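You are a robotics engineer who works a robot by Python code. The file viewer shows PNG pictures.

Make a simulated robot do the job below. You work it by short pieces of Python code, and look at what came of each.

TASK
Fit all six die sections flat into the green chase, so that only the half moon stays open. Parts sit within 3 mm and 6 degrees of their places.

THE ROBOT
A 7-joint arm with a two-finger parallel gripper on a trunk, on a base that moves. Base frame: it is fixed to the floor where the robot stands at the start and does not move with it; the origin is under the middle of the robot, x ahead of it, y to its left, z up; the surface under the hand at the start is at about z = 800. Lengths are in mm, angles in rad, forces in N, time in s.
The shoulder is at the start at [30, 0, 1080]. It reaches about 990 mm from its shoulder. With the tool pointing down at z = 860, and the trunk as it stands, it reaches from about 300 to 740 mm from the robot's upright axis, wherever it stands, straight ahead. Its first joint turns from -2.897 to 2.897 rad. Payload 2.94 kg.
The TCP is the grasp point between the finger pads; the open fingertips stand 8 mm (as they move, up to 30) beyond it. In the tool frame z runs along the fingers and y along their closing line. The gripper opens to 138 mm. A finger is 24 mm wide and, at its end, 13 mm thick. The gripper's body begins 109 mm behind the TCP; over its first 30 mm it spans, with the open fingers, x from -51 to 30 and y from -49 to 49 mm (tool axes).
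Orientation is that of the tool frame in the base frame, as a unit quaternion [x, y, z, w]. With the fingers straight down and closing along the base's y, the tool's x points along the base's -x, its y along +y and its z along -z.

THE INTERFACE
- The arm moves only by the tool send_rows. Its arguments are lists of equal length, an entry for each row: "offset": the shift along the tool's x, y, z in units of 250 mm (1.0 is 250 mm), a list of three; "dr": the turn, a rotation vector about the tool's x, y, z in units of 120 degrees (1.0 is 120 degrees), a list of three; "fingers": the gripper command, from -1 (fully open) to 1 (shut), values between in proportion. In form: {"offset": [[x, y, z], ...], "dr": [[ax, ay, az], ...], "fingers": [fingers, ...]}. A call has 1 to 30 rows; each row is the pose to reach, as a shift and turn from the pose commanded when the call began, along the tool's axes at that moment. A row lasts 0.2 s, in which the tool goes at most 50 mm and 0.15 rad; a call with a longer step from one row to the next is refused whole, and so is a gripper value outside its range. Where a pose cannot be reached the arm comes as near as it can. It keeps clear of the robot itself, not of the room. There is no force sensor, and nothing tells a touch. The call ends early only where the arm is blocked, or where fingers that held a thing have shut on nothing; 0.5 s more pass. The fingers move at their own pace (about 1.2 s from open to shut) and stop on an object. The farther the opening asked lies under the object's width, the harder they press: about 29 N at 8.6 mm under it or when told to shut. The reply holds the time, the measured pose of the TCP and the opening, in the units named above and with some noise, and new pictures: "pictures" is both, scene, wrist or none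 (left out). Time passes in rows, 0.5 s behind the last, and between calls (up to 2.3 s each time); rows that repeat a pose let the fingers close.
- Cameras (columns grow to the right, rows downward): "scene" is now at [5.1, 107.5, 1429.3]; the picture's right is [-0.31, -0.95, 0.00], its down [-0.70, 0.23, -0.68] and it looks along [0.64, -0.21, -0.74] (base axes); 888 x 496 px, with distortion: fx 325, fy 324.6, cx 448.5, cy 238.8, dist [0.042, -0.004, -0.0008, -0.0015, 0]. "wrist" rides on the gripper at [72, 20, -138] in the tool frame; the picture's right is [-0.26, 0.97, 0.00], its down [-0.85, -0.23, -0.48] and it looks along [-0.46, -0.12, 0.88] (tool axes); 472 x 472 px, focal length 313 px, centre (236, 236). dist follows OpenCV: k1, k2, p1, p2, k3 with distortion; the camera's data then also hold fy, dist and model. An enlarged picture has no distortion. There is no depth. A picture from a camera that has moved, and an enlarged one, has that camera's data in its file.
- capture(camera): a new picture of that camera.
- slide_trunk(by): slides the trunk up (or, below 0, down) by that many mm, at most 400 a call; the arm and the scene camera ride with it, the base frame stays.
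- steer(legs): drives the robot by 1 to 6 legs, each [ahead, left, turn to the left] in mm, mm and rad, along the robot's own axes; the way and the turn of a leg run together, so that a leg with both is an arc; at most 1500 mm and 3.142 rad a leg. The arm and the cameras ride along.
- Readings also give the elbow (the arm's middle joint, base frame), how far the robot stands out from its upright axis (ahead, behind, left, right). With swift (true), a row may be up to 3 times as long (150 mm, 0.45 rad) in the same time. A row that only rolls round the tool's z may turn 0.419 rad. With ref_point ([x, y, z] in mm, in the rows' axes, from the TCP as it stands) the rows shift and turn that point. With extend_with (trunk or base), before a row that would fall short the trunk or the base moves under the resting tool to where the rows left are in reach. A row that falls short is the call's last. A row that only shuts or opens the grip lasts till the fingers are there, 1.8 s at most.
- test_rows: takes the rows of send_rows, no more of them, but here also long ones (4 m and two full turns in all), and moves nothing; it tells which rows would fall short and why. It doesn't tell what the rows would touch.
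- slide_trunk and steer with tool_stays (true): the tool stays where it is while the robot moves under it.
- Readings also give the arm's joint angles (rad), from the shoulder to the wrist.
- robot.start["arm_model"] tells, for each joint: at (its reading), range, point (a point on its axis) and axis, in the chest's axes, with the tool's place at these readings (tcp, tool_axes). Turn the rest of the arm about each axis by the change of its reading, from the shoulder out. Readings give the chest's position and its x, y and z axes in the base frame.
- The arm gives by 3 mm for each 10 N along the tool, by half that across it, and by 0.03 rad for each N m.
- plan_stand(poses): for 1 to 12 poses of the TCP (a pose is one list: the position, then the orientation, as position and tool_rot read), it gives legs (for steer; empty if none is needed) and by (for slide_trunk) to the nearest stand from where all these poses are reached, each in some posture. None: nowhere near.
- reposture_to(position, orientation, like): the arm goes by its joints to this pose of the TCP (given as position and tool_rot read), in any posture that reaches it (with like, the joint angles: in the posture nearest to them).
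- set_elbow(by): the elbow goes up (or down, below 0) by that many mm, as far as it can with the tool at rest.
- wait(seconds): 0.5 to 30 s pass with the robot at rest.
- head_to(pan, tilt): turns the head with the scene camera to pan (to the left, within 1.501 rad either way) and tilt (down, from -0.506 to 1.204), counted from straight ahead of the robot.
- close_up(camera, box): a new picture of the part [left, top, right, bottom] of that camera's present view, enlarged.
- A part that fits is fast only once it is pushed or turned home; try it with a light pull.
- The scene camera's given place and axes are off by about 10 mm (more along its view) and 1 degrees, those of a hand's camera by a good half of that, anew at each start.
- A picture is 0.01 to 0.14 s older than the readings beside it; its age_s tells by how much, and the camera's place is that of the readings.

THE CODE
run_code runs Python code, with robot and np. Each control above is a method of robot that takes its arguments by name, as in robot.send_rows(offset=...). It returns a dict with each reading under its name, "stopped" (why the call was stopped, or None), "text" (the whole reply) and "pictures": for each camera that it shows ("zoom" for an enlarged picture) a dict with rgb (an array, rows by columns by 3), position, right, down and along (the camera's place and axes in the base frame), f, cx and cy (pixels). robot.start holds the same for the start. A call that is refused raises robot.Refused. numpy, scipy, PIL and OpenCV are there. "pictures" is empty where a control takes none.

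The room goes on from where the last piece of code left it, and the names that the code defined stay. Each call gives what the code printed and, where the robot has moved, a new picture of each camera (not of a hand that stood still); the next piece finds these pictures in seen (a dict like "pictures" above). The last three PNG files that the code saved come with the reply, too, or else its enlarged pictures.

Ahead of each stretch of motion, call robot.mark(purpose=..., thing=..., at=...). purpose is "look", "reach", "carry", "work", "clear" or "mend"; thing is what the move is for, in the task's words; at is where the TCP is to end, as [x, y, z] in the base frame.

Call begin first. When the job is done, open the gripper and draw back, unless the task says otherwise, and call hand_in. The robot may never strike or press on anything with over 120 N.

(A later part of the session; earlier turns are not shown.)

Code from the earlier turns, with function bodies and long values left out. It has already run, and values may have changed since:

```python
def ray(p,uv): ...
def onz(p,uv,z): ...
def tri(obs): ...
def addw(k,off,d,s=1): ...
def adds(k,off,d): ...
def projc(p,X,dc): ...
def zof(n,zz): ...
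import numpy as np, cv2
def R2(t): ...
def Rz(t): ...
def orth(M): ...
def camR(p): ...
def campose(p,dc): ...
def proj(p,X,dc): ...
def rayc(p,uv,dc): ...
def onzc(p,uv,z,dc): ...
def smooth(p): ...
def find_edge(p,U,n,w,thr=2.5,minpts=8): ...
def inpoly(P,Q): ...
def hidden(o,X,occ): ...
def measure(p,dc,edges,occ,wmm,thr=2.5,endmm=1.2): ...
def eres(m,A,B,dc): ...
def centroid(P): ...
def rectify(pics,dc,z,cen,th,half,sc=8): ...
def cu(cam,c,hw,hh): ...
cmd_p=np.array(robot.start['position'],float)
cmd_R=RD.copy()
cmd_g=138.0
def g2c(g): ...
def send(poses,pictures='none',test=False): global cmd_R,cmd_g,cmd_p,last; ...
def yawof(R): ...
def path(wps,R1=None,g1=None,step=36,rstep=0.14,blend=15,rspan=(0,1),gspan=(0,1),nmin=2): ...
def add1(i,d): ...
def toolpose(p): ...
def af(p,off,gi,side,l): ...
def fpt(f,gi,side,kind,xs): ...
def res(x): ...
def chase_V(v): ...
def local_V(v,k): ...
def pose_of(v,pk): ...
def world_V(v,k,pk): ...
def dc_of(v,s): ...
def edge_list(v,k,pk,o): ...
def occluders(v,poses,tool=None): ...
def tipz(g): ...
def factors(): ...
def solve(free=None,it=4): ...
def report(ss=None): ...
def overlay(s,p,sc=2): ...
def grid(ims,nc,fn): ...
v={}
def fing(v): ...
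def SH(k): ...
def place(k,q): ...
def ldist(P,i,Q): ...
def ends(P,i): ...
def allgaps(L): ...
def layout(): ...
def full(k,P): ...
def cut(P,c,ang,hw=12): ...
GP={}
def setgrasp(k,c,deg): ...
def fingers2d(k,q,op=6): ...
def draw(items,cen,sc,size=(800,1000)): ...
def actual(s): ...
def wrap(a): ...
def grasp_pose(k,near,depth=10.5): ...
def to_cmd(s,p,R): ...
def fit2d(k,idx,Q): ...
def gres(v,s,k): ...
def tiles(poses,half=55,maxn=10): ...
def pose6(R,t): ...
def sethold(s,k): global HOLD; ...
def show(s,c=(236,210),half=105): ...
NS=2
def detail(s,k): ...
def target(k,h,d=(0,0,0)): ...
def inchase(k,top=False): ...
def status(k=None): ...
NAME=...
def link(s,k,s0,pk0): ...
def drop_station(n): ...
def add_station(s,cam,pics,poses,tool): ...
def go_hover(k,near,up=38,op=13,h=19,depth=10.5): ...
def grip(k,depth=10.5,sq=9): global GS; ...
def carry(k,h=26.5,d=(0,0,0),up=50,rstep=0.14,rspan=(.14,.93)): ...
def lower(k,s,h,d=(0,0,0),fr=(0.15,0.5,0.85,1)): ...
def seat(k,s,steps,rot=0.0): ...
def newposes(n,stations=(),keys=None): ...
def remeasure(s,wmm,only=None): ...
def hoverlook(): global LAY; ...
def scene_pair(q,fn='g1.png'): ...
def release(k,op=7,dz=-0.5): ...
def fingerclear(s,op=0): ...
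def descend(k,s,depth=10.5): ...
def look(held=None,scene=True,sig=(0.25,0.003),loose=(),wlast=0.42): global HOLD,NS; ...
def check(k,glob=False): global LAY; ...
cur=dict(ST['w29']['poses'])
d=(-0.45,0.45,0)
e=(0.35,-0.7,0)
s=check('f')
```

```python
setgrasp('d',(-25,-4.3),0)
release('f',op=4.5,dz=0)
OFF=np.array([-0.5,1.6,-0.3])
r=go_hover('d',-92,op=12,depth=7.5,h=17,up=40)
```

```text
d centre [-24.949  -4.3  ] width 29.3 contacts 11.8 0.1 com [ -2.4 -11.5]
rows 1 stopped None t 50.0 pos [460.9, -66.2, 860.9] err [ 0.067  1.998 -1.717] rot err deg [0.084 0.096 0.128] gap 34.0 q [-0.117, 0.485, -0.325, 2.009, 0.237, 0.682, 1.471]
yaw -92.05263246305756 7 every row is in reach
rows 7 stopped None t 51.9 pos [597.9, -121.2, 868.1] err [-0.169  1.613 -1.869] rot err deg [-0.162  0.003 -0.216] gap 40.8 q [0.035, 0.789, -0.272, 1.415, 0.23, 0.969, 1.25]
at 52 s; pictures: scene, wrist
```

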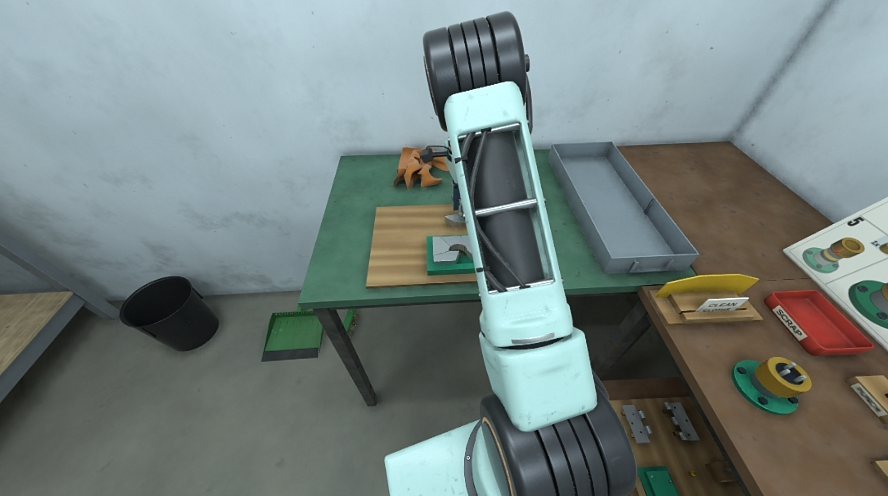

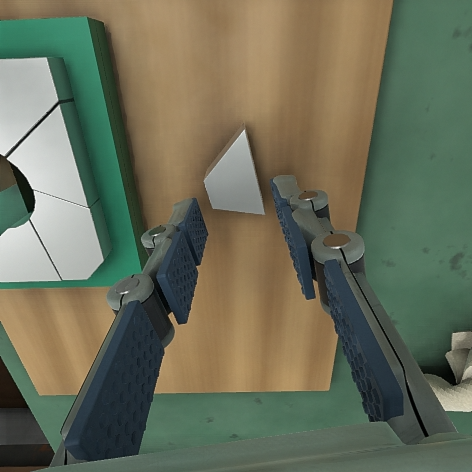

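```python
s=hoverlook();setgrasp('d',(-25,-4.3),0)
p,R=grasp_pose('d',yawof(cmd_R),7.5);print(p-actual(s)[0],v['z'])
```

```text
w34 ch:17/0.02/0.26 a:16/0.05/0.25 b:5/0.04/0.15 c:6/0.10/0.30 d:5/0.05/0.14 e:7/0.09/0.23 f:1/0.02/0.03
s34 ch:7/0.05/0.12 a:4/0.13/0.21 b:7/0.04/0.13 c:6/0.03/0.51 d:8/0.12/0.16 e:1/0.03/0.03 f:5/0.05/0.09
w34 tool [ 598.312 -121.057  867.935] off cmd [ 0.243  1.756 -2.034] rot off [-0.054  0.042 -0.202]
w34 ch:17/0.02/0.25 a:16/0.05/0.25 b:5/0.03/0.14 c:6/0.10/0.29 d:5/0.05/0.13 e:7/0.08/0.24 f:1/0.03/0.04
wall gap, seam [0.624 0.638] max res 0.05730902801752147
a from its place [ 0.526 -0.085] deg -0.07 above floor -0.0
e from its place [ 0.194 -0.599] deg 0.22 above floor -0.0
c from its place [ 0.13  -0.333] deg -0.02 above floor -0.0
b from its place [0.32  0.408] deg 0.07 above floor -0.0
f from its place [-0.343  0.037] deg 0.01 above floor -0.0
{'a-w2': [0.07, 0.16], 'a-w3': [0.19, 0.2], 'a-w4': [0.55, 0.55], 'e-w4': [0.09, -0.05], 'e-w0': [0.87, 0.85], 'f-w0': [0.28, 0.25], 'f-w1': [0.6, 0.59], 'b-w1': [0.26, 0.16], 'b-w2': [0.27, 0.33], 'c-w2': [0.5, 0.49], 'a-e': [1.17, 0.92], 'f-b': [1.4, 1.32], 'b-c': [1.12, 1.17], 'c-a': [0.27, 0.22]}
d centre [-24.945  -4.3  ] width 29.3 contacts 11.8 0.1 com [ -2.4 -11.5]
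[ -0.734  -0.191 -15.307] [808.647  21.42   19.601  11.941]
at 52 s; pictures: ov.png
```

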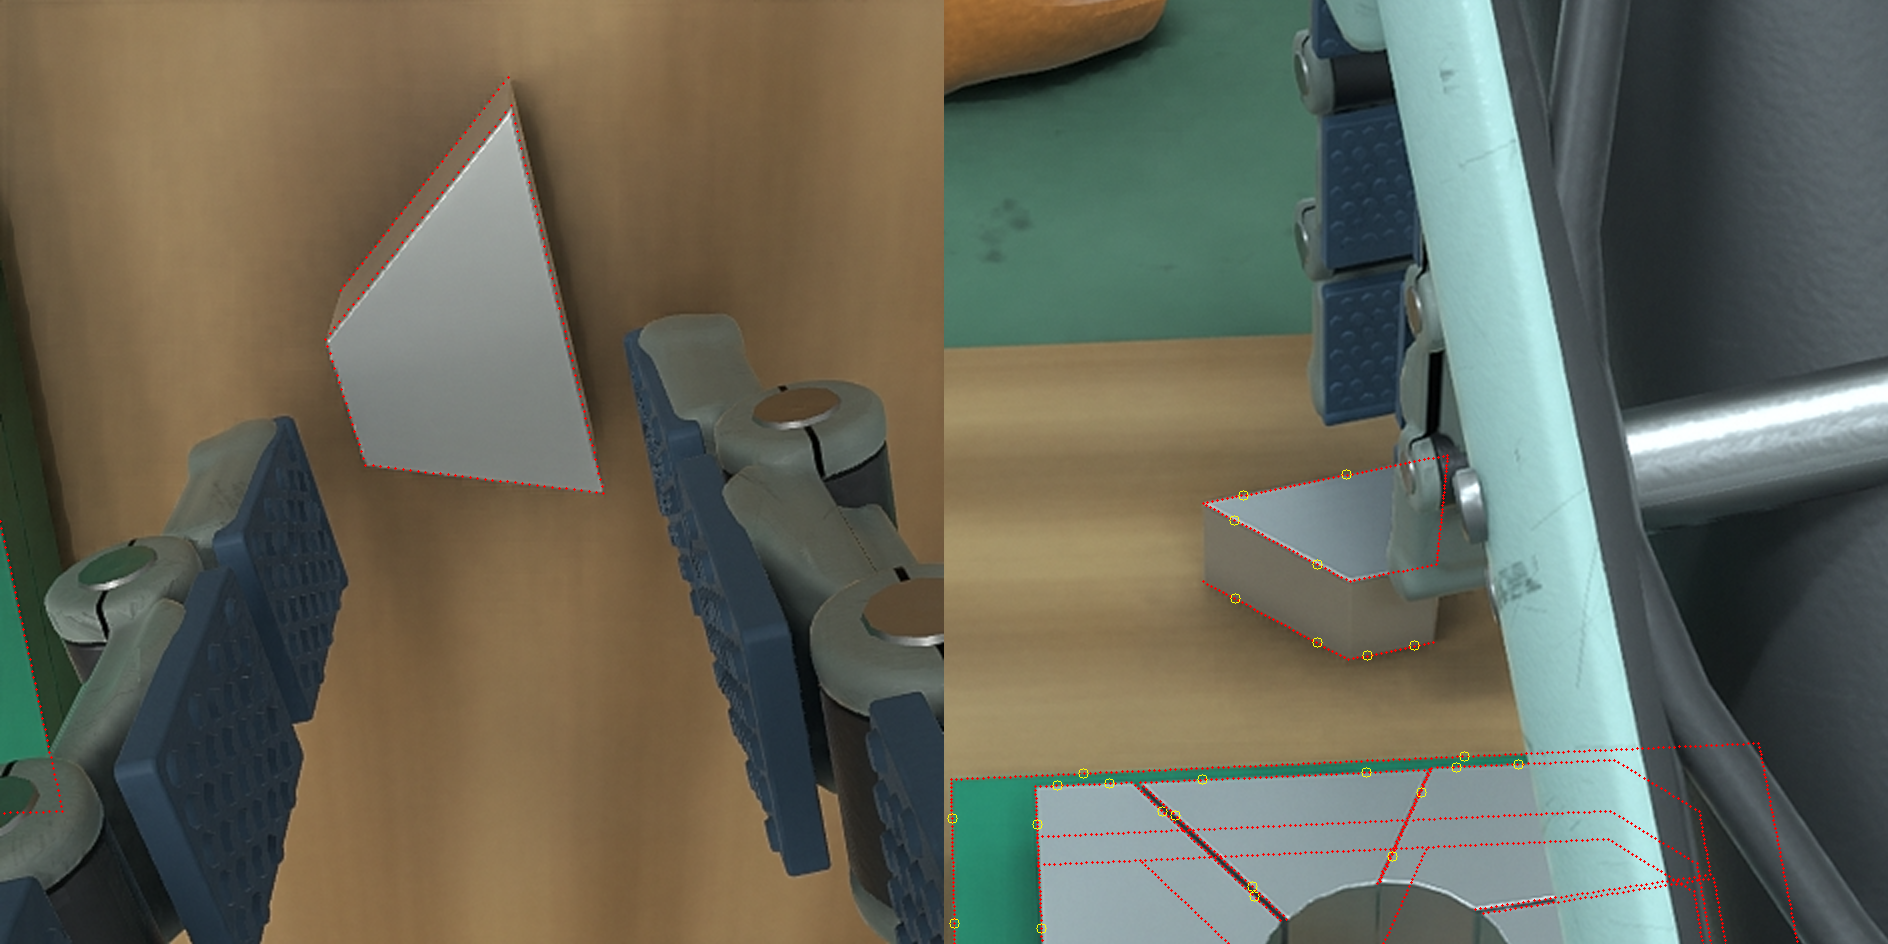

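```python
print(v['w'],v['f'],fing(v)*4)
r=descend('d',s,8)
```

```text
[-0.71   2.291  8.068  0.003  0.001 -0.014 -0.   ] [ 7.483 28.539 11.015  1.634 31.519 12.641 13.783 34.74 ] [-3.207 -1.025 -4.682 -2.044  0.482  2.264  0.653 -0.126  2.657 -2.498  5.615 -2.598  4.636 -3.808 -6.858  5.617 -3.076  4.557 -5.364 -1.542 -6.313 -1.873
  3.32   2.555  4.319 -0.06  -0.672  0.233  6.404 -3.483 -7.602  2.965  0.081  1.925  2.241 -1.581  4.043 -1.573 -0.885  1.838  1.114  0.863  3.221]
move [ -0.514  -0.13  -16.314]
rows 3 stopped None t 52.8 pos [597.5, -121.2, 851.6] err [-0.054  1.743 -2.055] rot err deg [-0.165 -0.159 -0.198] gap 40.8 q [0.037, 0.808, -0.267, 1.429, 0.236, 0.934, 1.246]
at 53 s; pictures: scene, wrist
```

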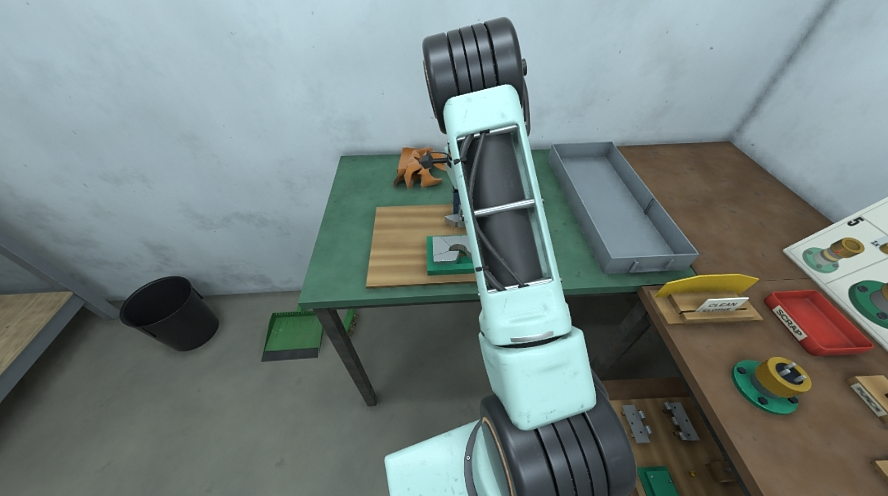

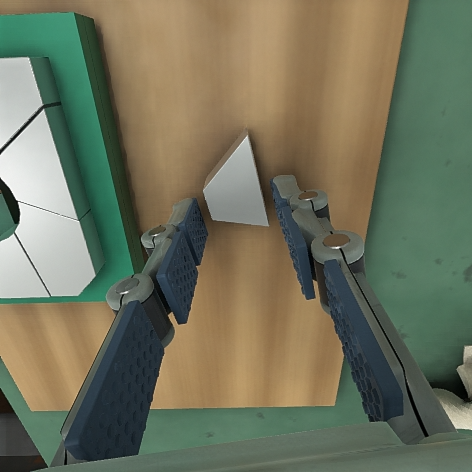

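```python
s=look();p,R=grasp_pose('d',yawof(cmd_R),7.5);pa,Ra=actual(s);print('grasp error in tool axes',(p-pa)@Ra)
def fingerov(s,z,im,sc=2):
    pa,Ra=actual('w'+s[1:]);g=last['finger_gap']/2;zt=tipz(2*g)
    for sg in(-1,1):
        for C in([(-12,g,zt),(12,g,zt),(12,g,zt-33),(-12,g,zt-33)],[(-12,g,zt),(12,g,zt),(12,g+13,zt),(-12,g+13,zt)]):
            U=proj(z,(np.array(C)*[1,sg,1])@Ra.T+pa,dc_of(v,s))*sc;cv2.polylines(im,[U.astype(np.int32)],True,(255,255,0),1)
    return im
z=cu('wrist',(236,205),75,75);grid([fingerov(s,z,overlay(s,z))],1,'ov.png')
```

```text
w35 ch:16/0.04/0.12 a:14/0.07/0.28 b:4/0.06/0.12 c:4/0.08/0.13 d:8/0.05/0.49 e:6/0.12/0.24
s35 ch:7/0.05/0.15 a:4/0.11/0.20 b:8/0.05/0.13 c:6/0.07/0.49 d:6/0.11/0.20 e:2/0.05/0.23 f:7/0.06/0.22
w35 tool [ 597.187 -120.429  852.725] off cmd [-0.367  2.513 -0.93 ] rot off [-0.154 -0.048 -0.226]
grasp error in tool axes [-0.754  0.41   0.054]
at 53 s; pictures: ov.png
```

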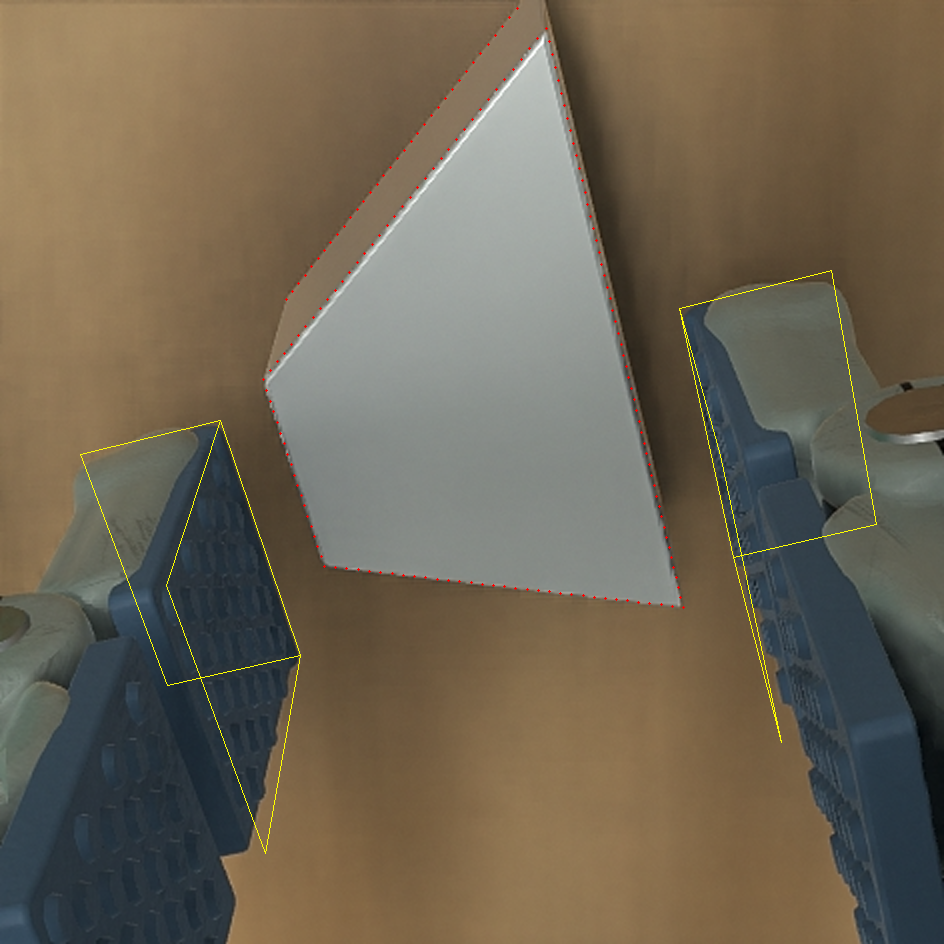

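```python
e=p-pa;pc=cmd_p+np.r_[e[:2]*0.8,0]
r=send([(pc,cmd_R,GP['d']['w']+6),(pc,cmd_R,GP['d']['w']-9)])
k='d';pk='pg%d'%NS+k;v[pk]=v[cur[k]].copy();old=cur[k];cur[k]=pk
s=look(loose=[k]);d=v[pk]-v[old];print('shift by gripping',d[:2],np.degrees(d[2]));sethold(s,k);GS=(s,pk)
p,R=grasp_pose('d',yawof(cmd_R),7.5);pa,Ra=actual(s);print('grasp error in tool axes',(p-pa)@Ra)
before=cu('wrist',(236,195),75,75);grid([fingerov(s,before,overlay(s,before))],1,'ov.png')
```

```text
rows 2 stopped None t 53.7 pos [598.7, -122.3, 852.9] err [ 0.842  1.259 -0.755] rot err deg [-0.245 -0.077  0.288] gap 29.6 q [0.04, 0.81, -0.265, 1.424, 0.234, 0.937, 1.237]
w36 ch:18/0.02/0.11 a:19/0.09/0.30 b:5/0.09/0.14 c:7/0.06/0.12 d:5/0.06/0.42 e:6/0.16/0.24
s36 ch:7/0.05/0.13 a:4/0.10/0.18 b:7/0.05/0.13 c:6/0.07/0.47 d:6/0.07/0.26 e:2/0.03/0.10 f:7/0.06/0.24
w36 tool [ 598.083 -121.531  852.708] off cmd [ 0.225  2.028 -0.948] rot off [-0.065  0.088  0.275]
shift by gripping [0.464 0.118] 0.0821115707838923
grasp error in tool axes [ 0.444 -0.05   0.033]
at 54 s; pictures: scene, wrist, ov.png
```

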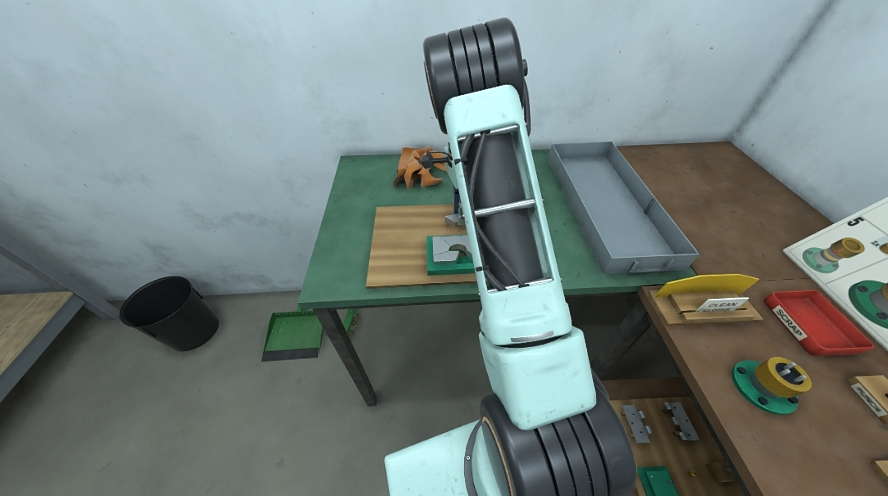

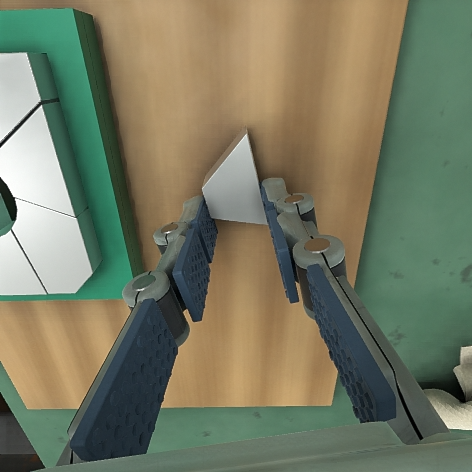

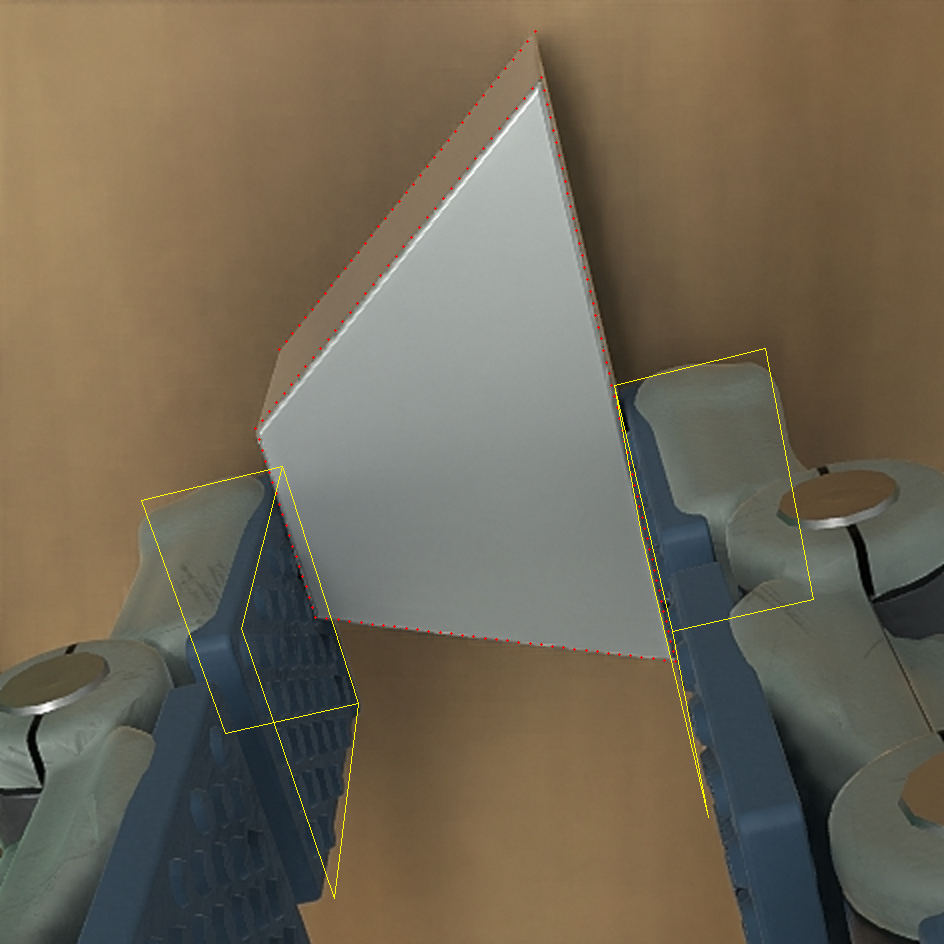

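```python
detail('w36','d')
OFF=np.array([0.3,1.3,-0.4])
r=carry('d',h=12,d=(-5,-1,0),rstep=0.146,rspan=(.14,.8))
```

```text
w36 d (0, 1) [0.04  0.046] 11 52 0
w36 d (1, 2) [0.001 0.086] 76 16 1
w36 d (5, 6) [-0.002  0.099] 69 19 0
w36 d (2, 3) [0.398 0.418] 52 49 1
w36 d (3, 0) [0.015 0.081] 60 33 0
yaw 75.50662406853301 24 every row is in reach
rows 24 stopped None t 59.0 pos [453.9, -72.0, 876.6] err [-0.685  1.302 -0.448] rot err deg [0.025 0.01  0.113] gap 29.6 q [0.503, 0.447, 0.398, 2.021, -0.255, 0.719, -1.265]
at 59 s; pictures: scene, wrist
```

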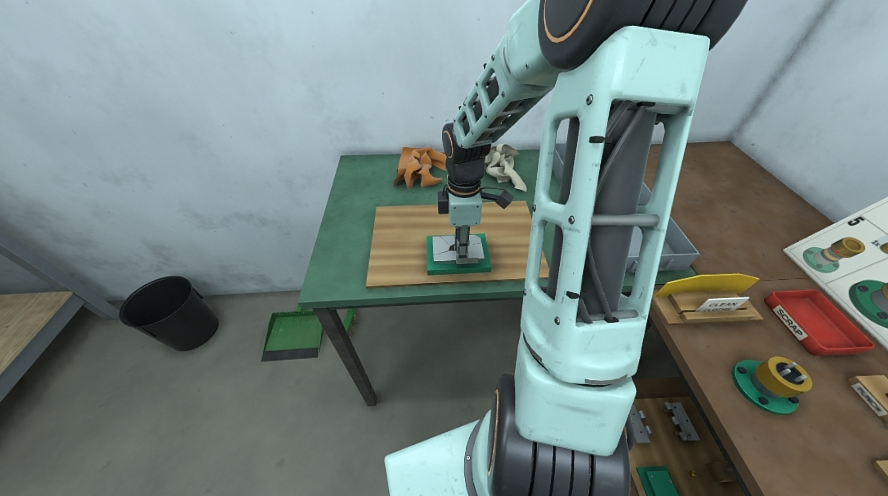

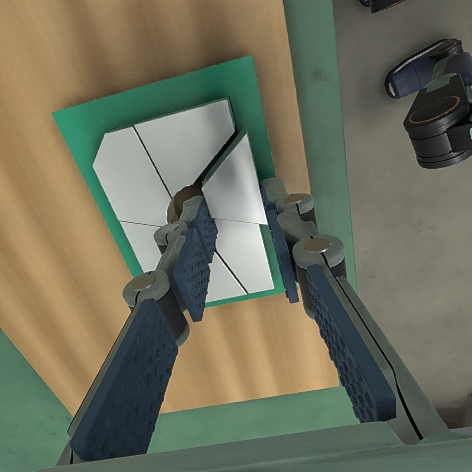

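```python
s=check('d',True);fingerclear(s,1.75);detail(s,'d')
now=cu('wrist',(236,195),75,75);e0=cv2.Canny(before['rgb'],60,140);im=now['rgb'].copy();im[e0>0]=(255,0,0)
grid([overlay(s,now),cv2.resize(im,None,fx=2,fy=2,interpolation=cv2.INTER_NEAREST)],2,'g1.png')
```

```text
w37 ch:19/0.04/0.13 a:14/0.04/0.19 b:4/0.16/0.30 c:5/0.08/0.26 d:10/0.06/0.41 e:10/0.03/0.09 f:5/0.05/0.12
s37 ch:5/0.05/0.16 a:4/0.03/0.08 b:4/0.03/0.08 c:2/0.02/0.06 d:3/0.07/0.26 e:3/0.06/0.80 f:4/0.10/0.16
w37 tool [453.834 -72.023 876.723] off cmd [-0.751  1.279 -0.325] rot off [ 0.066 -0.024  0.031]
 held [448.636 -83.003 832.722] tilt,yaw [  0.047  -0.105 167.467] | change in hand [ 0.014 -0.012 -0.074] [ 0.083 -0.002 -0.047]
w37 ch:19/0.04/0.13 a:14/0.03/0.18 b:4/0.17/0.32 c:5/0.08/0.26 d:10/0.06/0.36 e:10/0.03/0.07 f:5/0.05/0.12
wall gap, seam [0.622 0.629] max res 0.0524817485546607
off [-0.843  1.355 -0.301]
chase shift [-0.147  0.035 -0.001]
a from its place [ 0.517 -0.003] deg -0.13 above floor -0.0
e from its place [ 0.266 -0.509] deg 0.19 above floor -0.0
c from its place [ 0.126 -0.338] deg -0.05 above floor -0.0
b from its place [0.311 0.423] deg 0.05 above floor -0.0
f from its place [-0.466  0.11 ] deg 0.06 above floor -0.0
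{'a-w2': [0.05, 0.17], 'a-w3': [0.25, 0.29], 'a-w4': [0.62, 0.64], 'e-w4': [0.16, 0.05], 'e-w0': [0.94, 0.92], 'f-w0': [0.18, 0.09], 'f-w1': [0.54, 0.5], 'b-w1': [0.23, 0.16], 'b-w2': [0.27, 0.33], 'c-w2': [0.49, 0.51], 'a-e': [1.09, 0.81], 'f-b': [1.46, 1.45], 'b-c': [1.13, 1.18], 'c-a': [0.16, 0.13]}
d from its place [-5.909 -1.342] deg 0.14 above floor 12.21
{'d-w0': [-5.22, -5.35], 'e-d': [3.59, 3.63], 'd-f': [3.97, 4.04]}
finger -1 X -16.2 -1.3 Y -17.1 7.0 tip above floor 26.4 {'a': 6.3, 'e': 3.8, 'c': 10.9, 'b': 12.3, 'f': -5.4}
finger 1 X -60.5 -45.6 Y -17.3 6.8 tip above floor 26.3 {'a': 50.7, 'e': 25.8, 'c': 51.6, 'b': 39.7, 'f': 5.9}
w37 d (0, 1) [-0.318  0.044] 17 42 0
w37 d (2, 3) [-0.288 -0.141] 34 71 1
w37 d (0, 1) [0.056 0.052] 11 51 0
w37 d (1, 2) [0.01  0.081] 76 35 1
w37 d (5, 6) [-0.008  0.067] 69 21 0
w37 d (2, 3) [0.335 0.363] 48 34 1
w37 d (0, 1) [-0.326  0.06 ] 22 42 0
w37 d (1, 2) [0.006 0.067] 62 35 1
w37 d (5, 6) [-0.016  0.036] 45 19 0
w37 d (3, 0) [-0.013  0.084] 32 44 0
at 59 s; pictures: ov.png, g1.png
```

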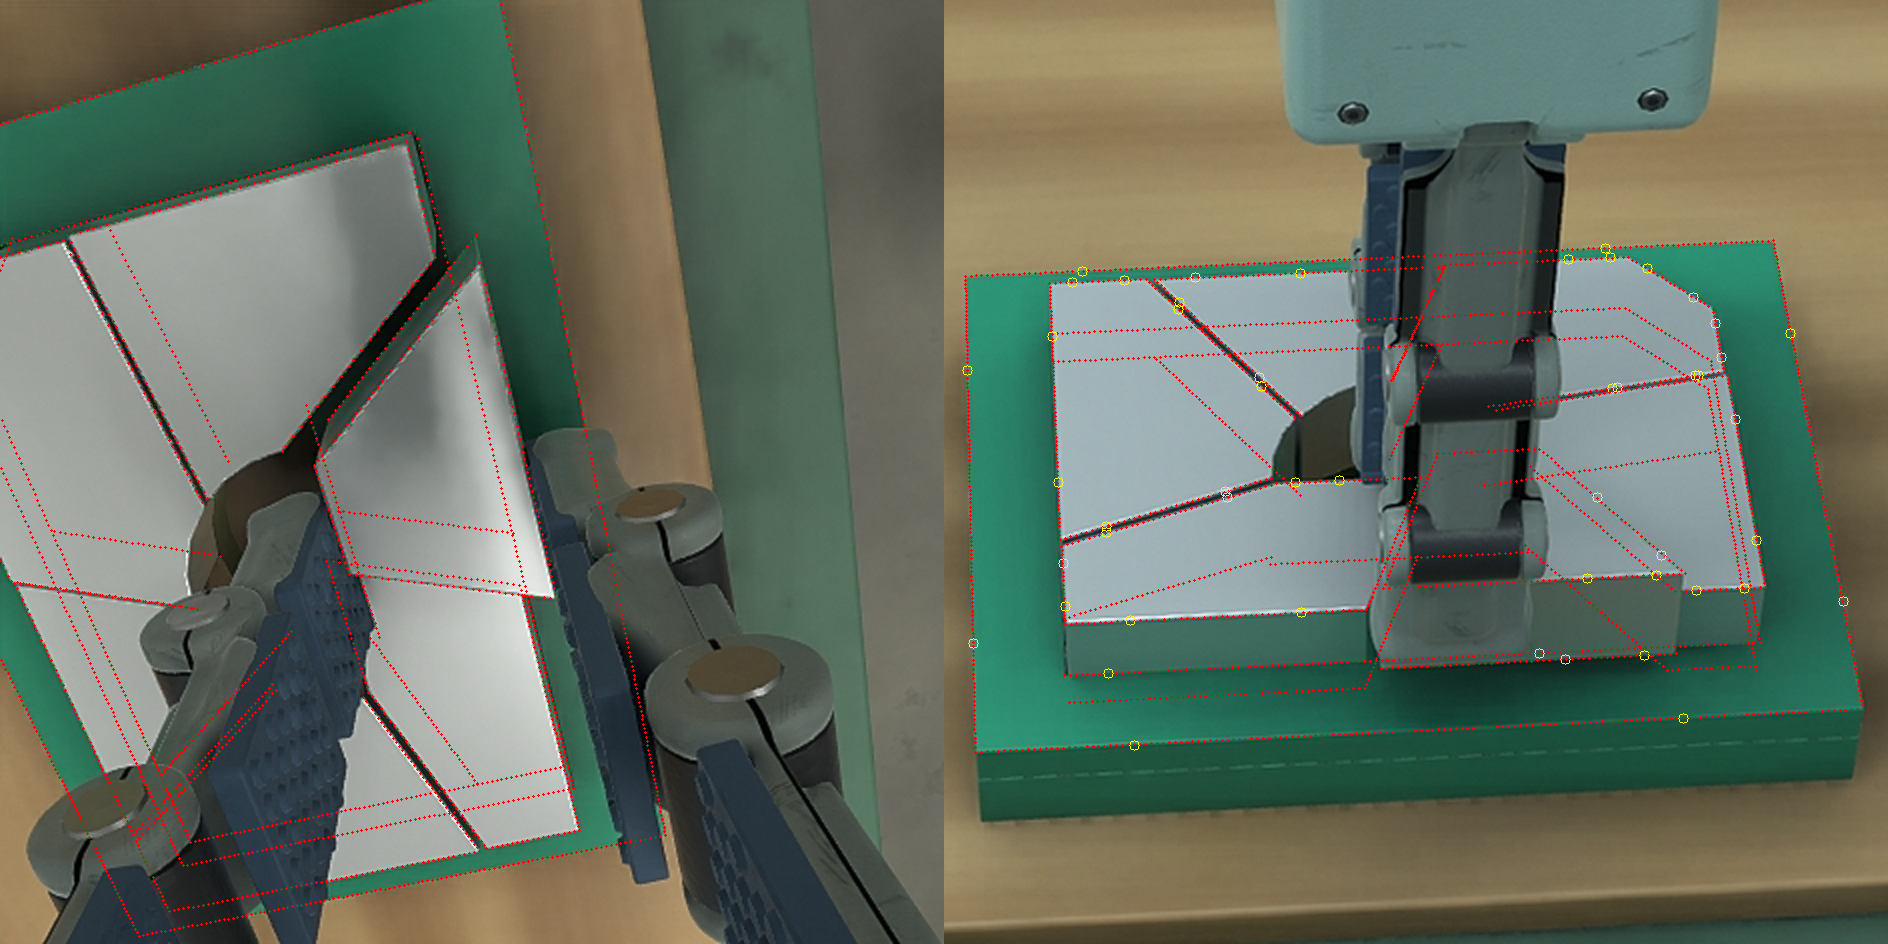

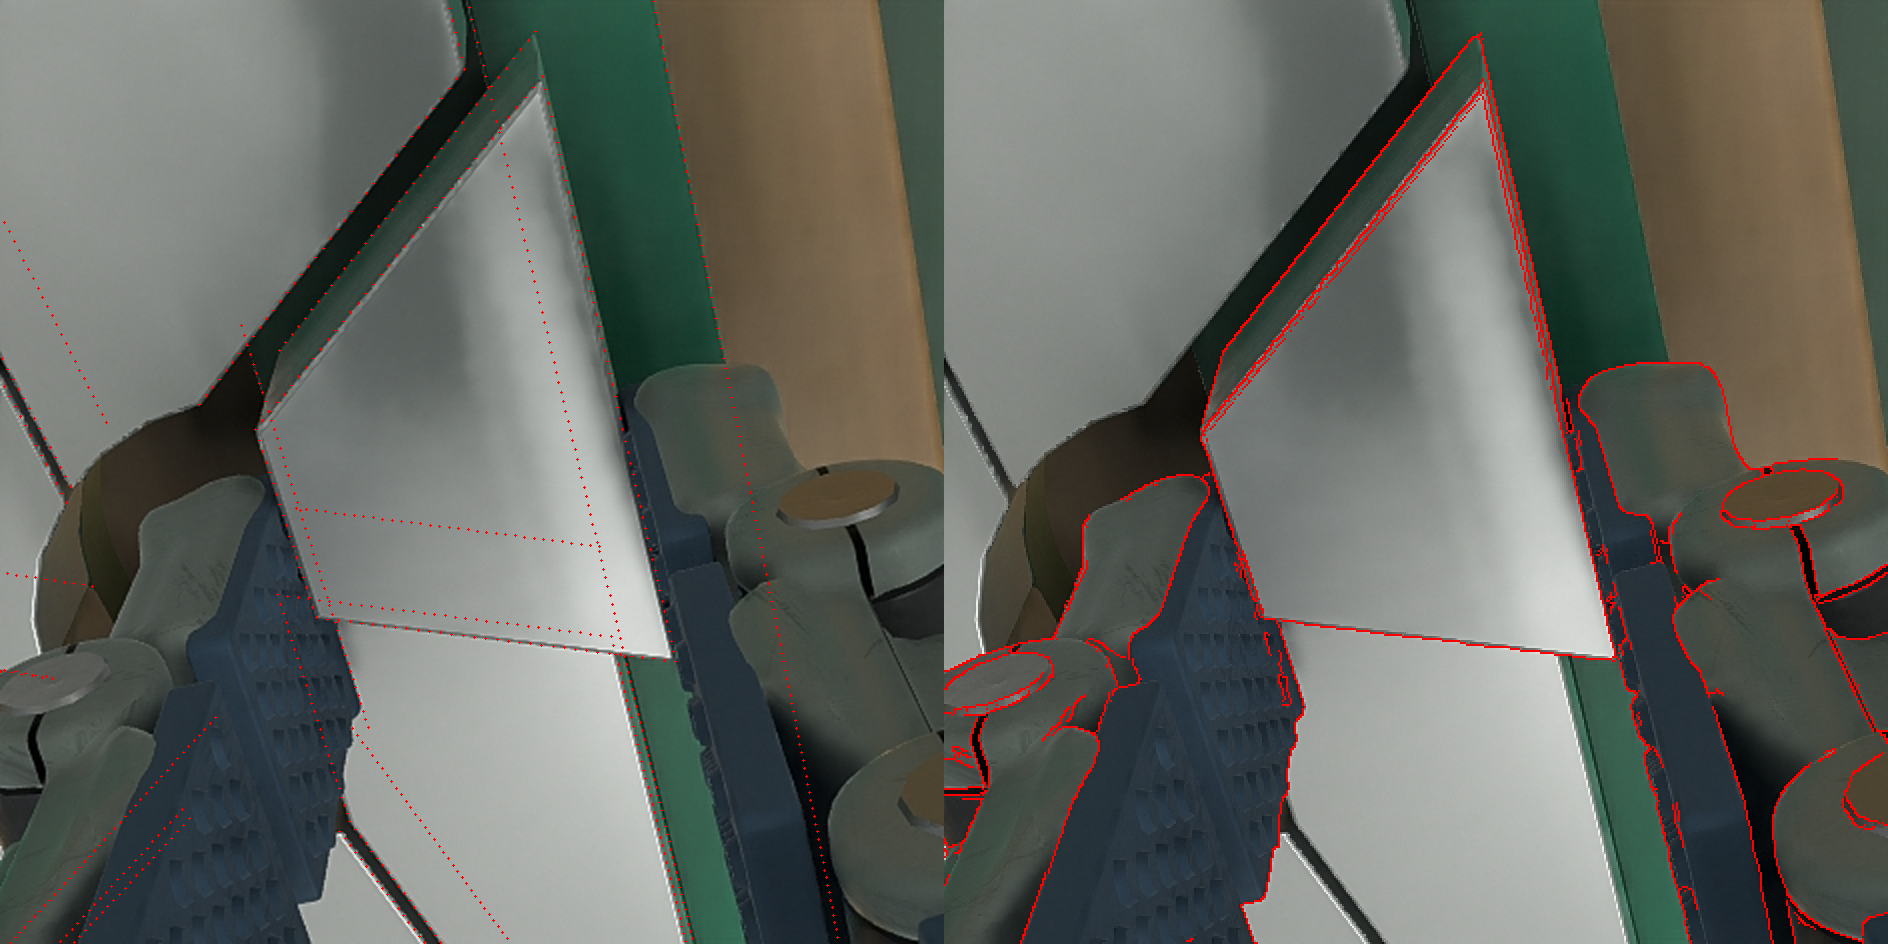

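```python
d=(0.1,-0.33,0)
r=seat('d',s,[(11.6,0.45,d),(10.8,0.85,d),(10,1,d)])
```

```text
move [ 6.068 -0.556 -2.214] [-0.  0. -0.]
rows 3 stopped None t 59.7 pos [460.1, -74.7, 874.4] err [-0.553 -0.842 -0.434] rot err deg [ 0.116  0.08  -0.048] gap 29.6 q [0.499, 0.464, 0.394, 2.0, -0.258, 0.724, -1.264]
at 60 s; pictures: scene, wrist
```

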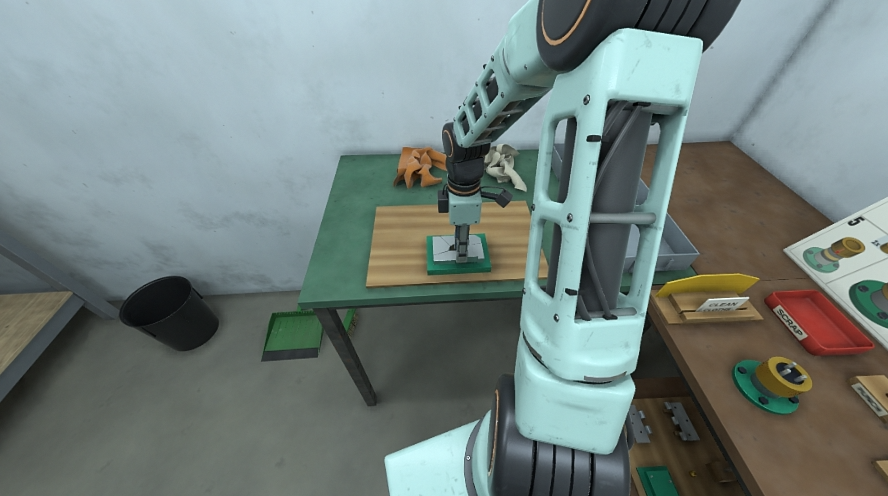

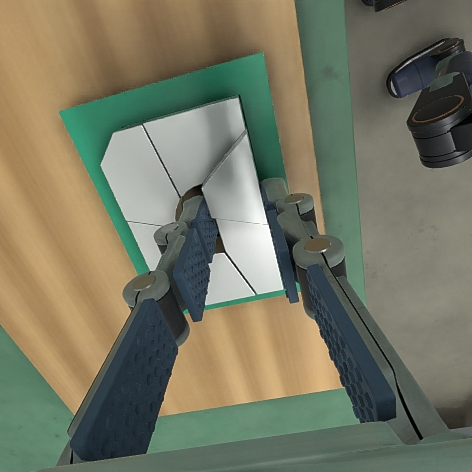

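```python
s=check('d');fingerclear(s,0)
```

```text
w38 ch:14/0.04/0.09 a:11/0.02/0.27 b:6/0.14/0.27 c:4/0.07/0.19 d:8/0.11/0.32 e:9/0.04/0.33 f:7/0.03/0.05
s38 ch:5/0.05/0.17 a:4/0.02/0.04 b:4/0.05/0.11 c:2/0.02/0.05 d:3/0.04/0.40 e:3/0.16/0.90 f:4/0.07/0.10
w38 tool [459.392 -73.715 874.404] off cmd [-1.262  0.143 -0.43 ] rot off [ 0.088  0.173 -0.005]
 held [453.839 -84.5   830.587] tilt,yaw [  0.008   0.032 167.217] | change in hand [-0.144  0.227 -0.125] [0.057 0.041 0.209]
chase shift [-0.1   -0.031  0.   ]
a from its place [0.531 0.006] deg -0.09 above floor -0.0
e from its place [ 0.089 -0.518] deg 0.08 above floor -0.0
c from its place [ 0.112 -0.349] deg -0.1 above floor -0.0
b from its place [0.287 0.45 ] deg -0.03 above floor -0.0
f from its place [-0.367  0.151] deg 0.12 above floor -0.0
{'a-w2': [0.05, 0.15], 'a-w3': [0.25, 0.27], 'a-w4': [0.63, 0.64], 'e-w4': [0.11, 0.09], 'e-w0': [0.73, 0.74], 'f-w0': [0.3, 0.16], 'f-w1': [0.51, 0.46], 'b-w1': [0.17, 0.18], 'b-w2': [0.27, 0.36], 'c-w2': [0.48, 0.54], 'a-e': [1.23, 1.06], 'f-b': [1.31, 1.39], 'b-c': [1.18, 1.21], 'c-a': [0.16, 0.08]}
d from its place [-0.455 -1.404] deg -0.15 above floor 10.01
{'d-w0': [0.09, 0.23], 'e-d': [0.18, 0.34], 'd-f': [2.17, 2.05]}
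finger -1 X -10.4 2.7 Y -17.3 6.8 tip above floor 24.0 {'a': 2.4, 'e': 1.5, 'c': 7.8, 'b': 11.2, 'f': 0.3}
finger 1 X -53.0 -39.9 Y -17.5 6.6 tip above floor 24.0 {'a': 45.0, 'e': 22.2, 'c': 46.0, 'b': 34.5, 'f': 1.6}
at 60 s; pictures: ov.png
```

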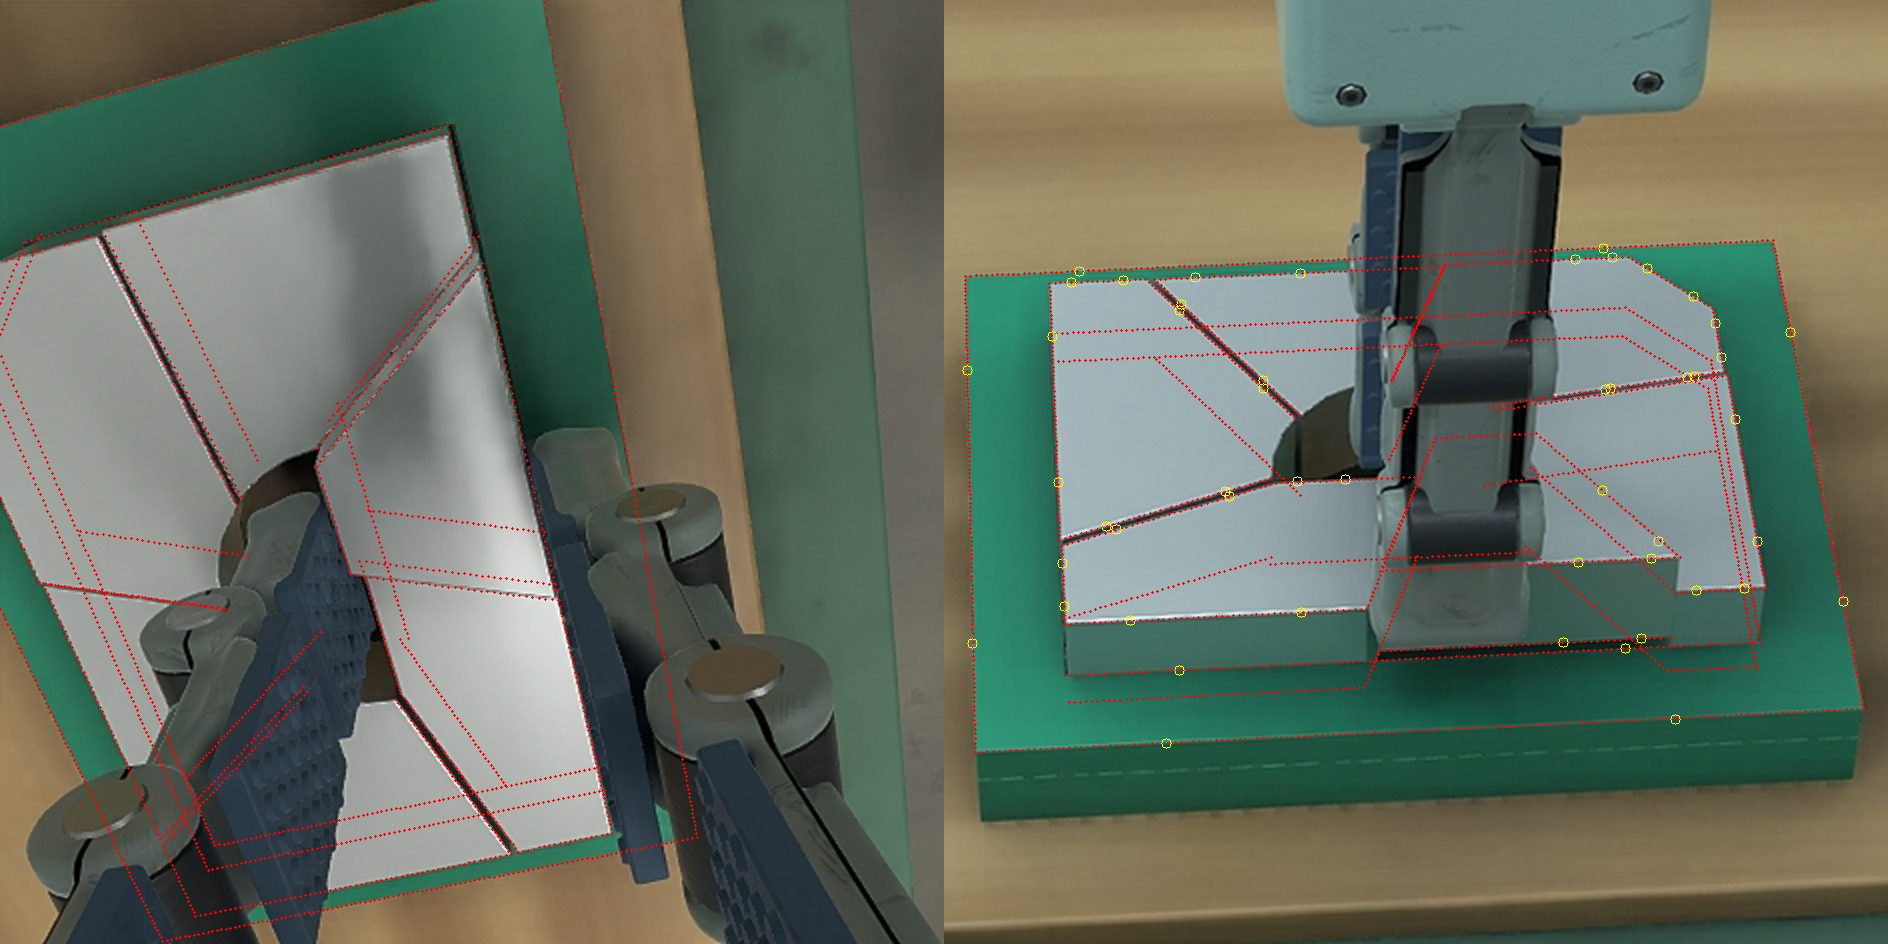

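```python
d=(0.33,-0.5,0)
r=seat('d',s,[(9.5,1,d),(8.5,1,d),(6.5,1,d),(4,1,d)])
```

```text
move [ 0.989  0.675 -6.01 ] [-0. -0.  0.]
rows 4 stopped None t 60.7 pos [461.4, -72.6, 872.3] err [-0.242  0.583  3.476] rot err deg [0.116 0.08  0.113] gap 29.6 q [0.49, 0.476, 0.391, 1.993, -0.265, 0.724, -1.257]
at 61 s; pictures: scene, wrist
```

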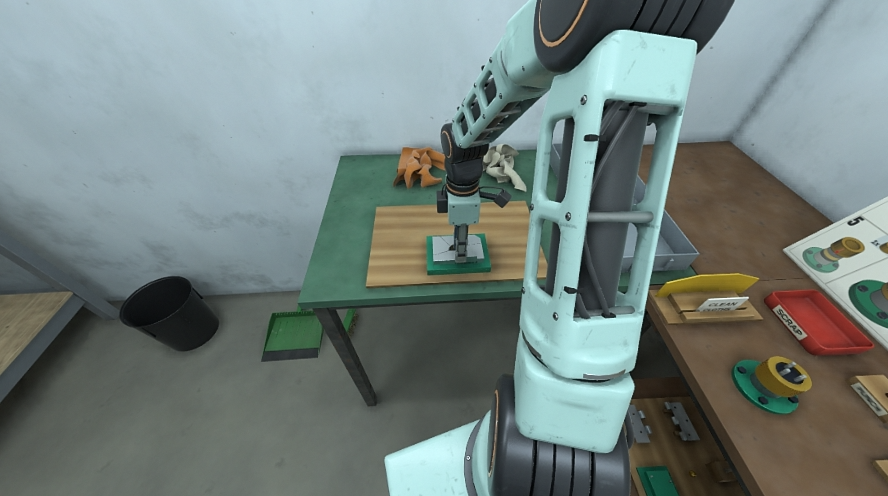

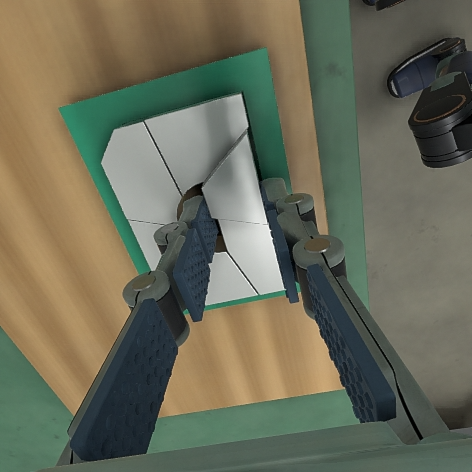

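```python
s=check('d');fingerclear(s,0)
```

```text
w39 ch:15/0.04/0.09 a:14/0.02/0.16 b:6/0.04/0.22 c:6/0.10/0.20 d:6/0.05/0.36 e:10/0.03/0.24 f:7/0.03/0.11
s39 ch:5/0.04/0.18 a:4/0.03/0.07 b:4/0.03/0.07 c:2/0.02/0.09 d:2/0.03/0.11 e:3/0.11/0.85 f:4/0.05/0.88
w39 tool [461.52  -72.685 872.231] off cmd [-0.122  0.498  3.407] rot off [0.091 0.146 0.044]
 held [455.954 -83.528 828.518] tilt,yaw [ -0.089  -0.03  167.298] | change in hand [ 0.064  0.027 -0.107] [ 0.059  0.088 -0.032]
chase shift [-0.093  0.082 -0.   ]
a from its place [ 0.479 -0.003] deg -0.07 above floor -0.0
e from its place [ 0.132 -0.514] deg 0.1 above floor -0.0
c from its place [ 0.073 -0.364] deg -0.14 above floor -0.0
b from its place [0.276 0.404] deg 0.02 above floor -0.0
f from its place [-0.181  0.388] deg 0.2 above floor -0.0
{'a-w2': [0.11, 0.19], 'a-w3': [0.28, 0.3], 'a-w4': [0.63, 0.62], 'e-w4': [0.12, 0.08], 'e-w0': [0.78, 0.79], 'f-w0': [0.52, 0.3], 'f-w1': [0.29, 0.22], 'b-w1': [0.24, 0.19], 'b-w2': [0.3, 0.37], 'c-w2': [0.5, 0.6], 'a-e': [1.13, 0.97], 'f-b': [1.04, 1.13], 'b-c': [1.11, 1.21], 'c-a': [0.17, 0.06]}
d from its place [ 1.369 -0.042] deg -0.06 above floor 7.94
{'d-w0': [1.95, 2.02], 'e-d': [0.23, 0.35], 'd-f': [0.54, 0.42]}
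finger -1 X -8.6 4.5 Y -15.8 8.2 tip above floor 21.8 {'a': 1.0, 'e': 2.5, 'c': 5.5, 'b': 9.5, 'f': 1.9}
finger 1 X -51.2 -38.1 Y -16.1 8.0 tip above floor 21.8 {'a': 43.1, 'e': 22.3, 'c': 43.8, 'b': 32.2, 'f': -0.1}
at 61 s; pictures: ov.png
```

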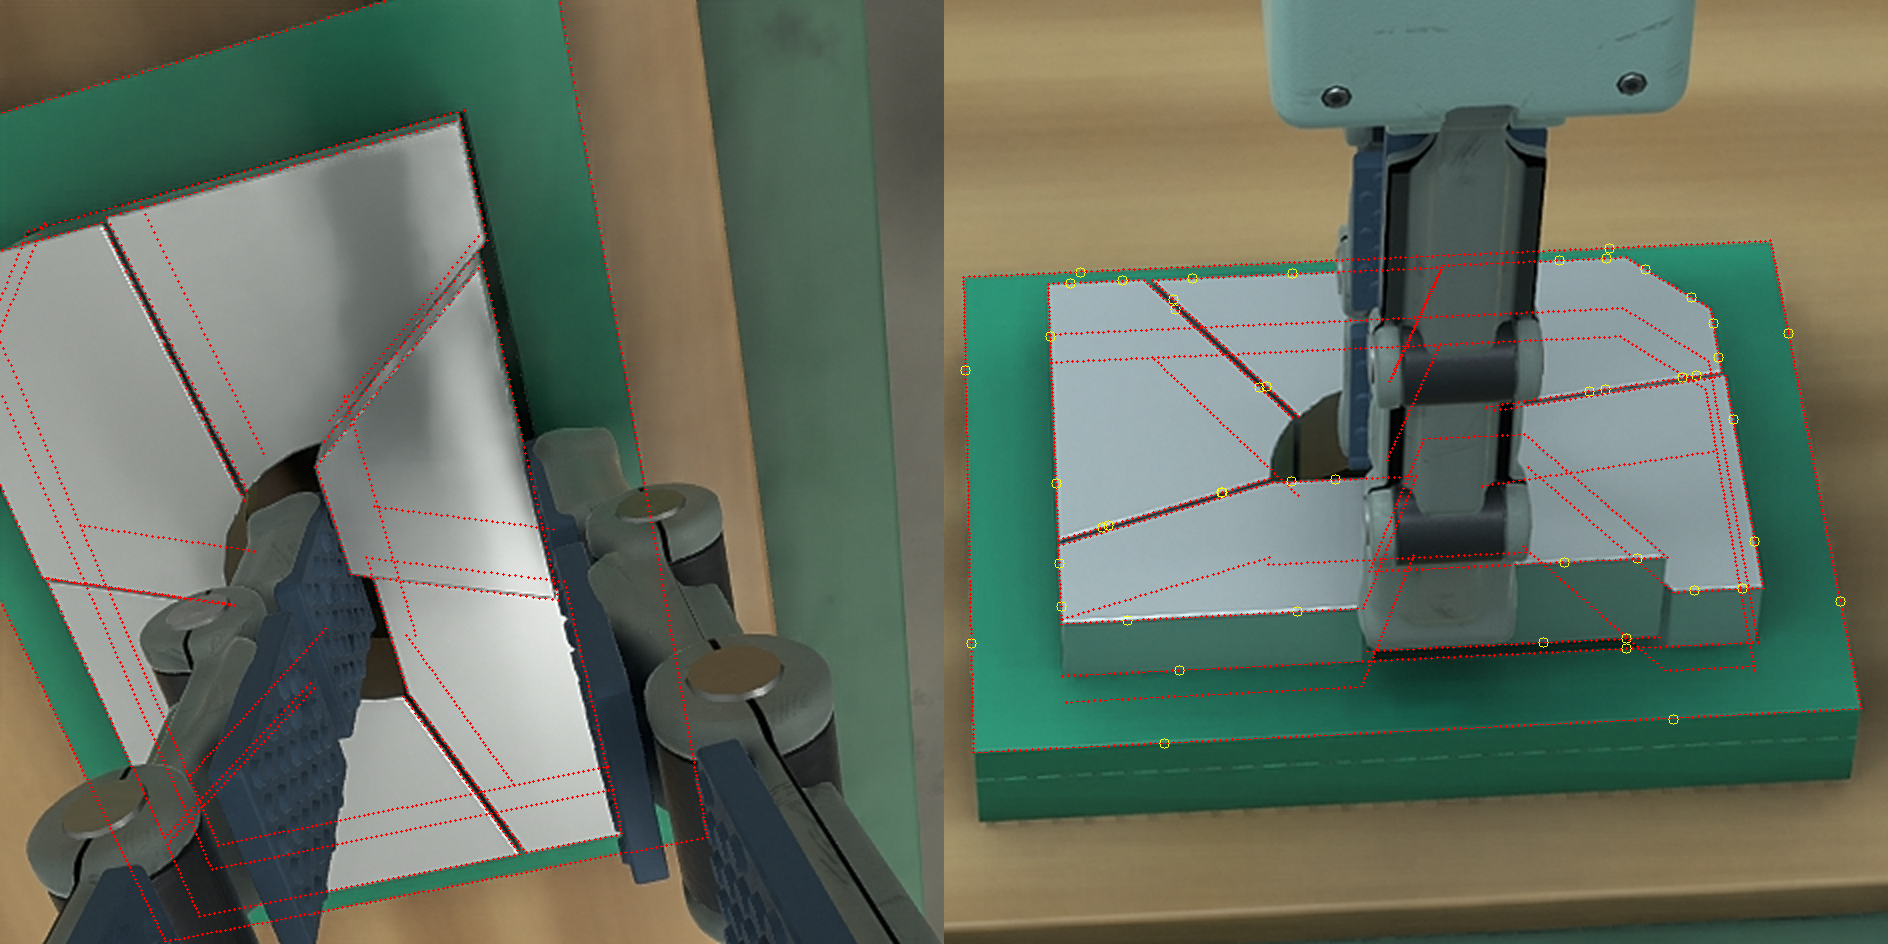

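```python
c=v[cur['ch']];dxy=R2(c[2])@np.array([-0.72,-0.8]);p0=cmd_p.copy()
robot.mark(purpose='mend',thing=NAME['d'],at=(p0+np.r_[dxy,0]).round(1).tolist())
r=send([(p0+np.r_[dxy*f,dz],cmd_R,cmd_g) for f,dz in((0,4.8),(1,5.2),(1,3),(1,0))])
```

```text
rows 4 stopped None t 61.7 pos [460.2, -71.6, 871.6] err [-0.542  2.173  2.776] rot err deg [ 0.096 -0.081  0.113] gap 29.6 q [0.494, 0.473, 0.391, 2.0, -0.262, 0.716, -1.26]
at 62 s; pictures: scene, wrist
```

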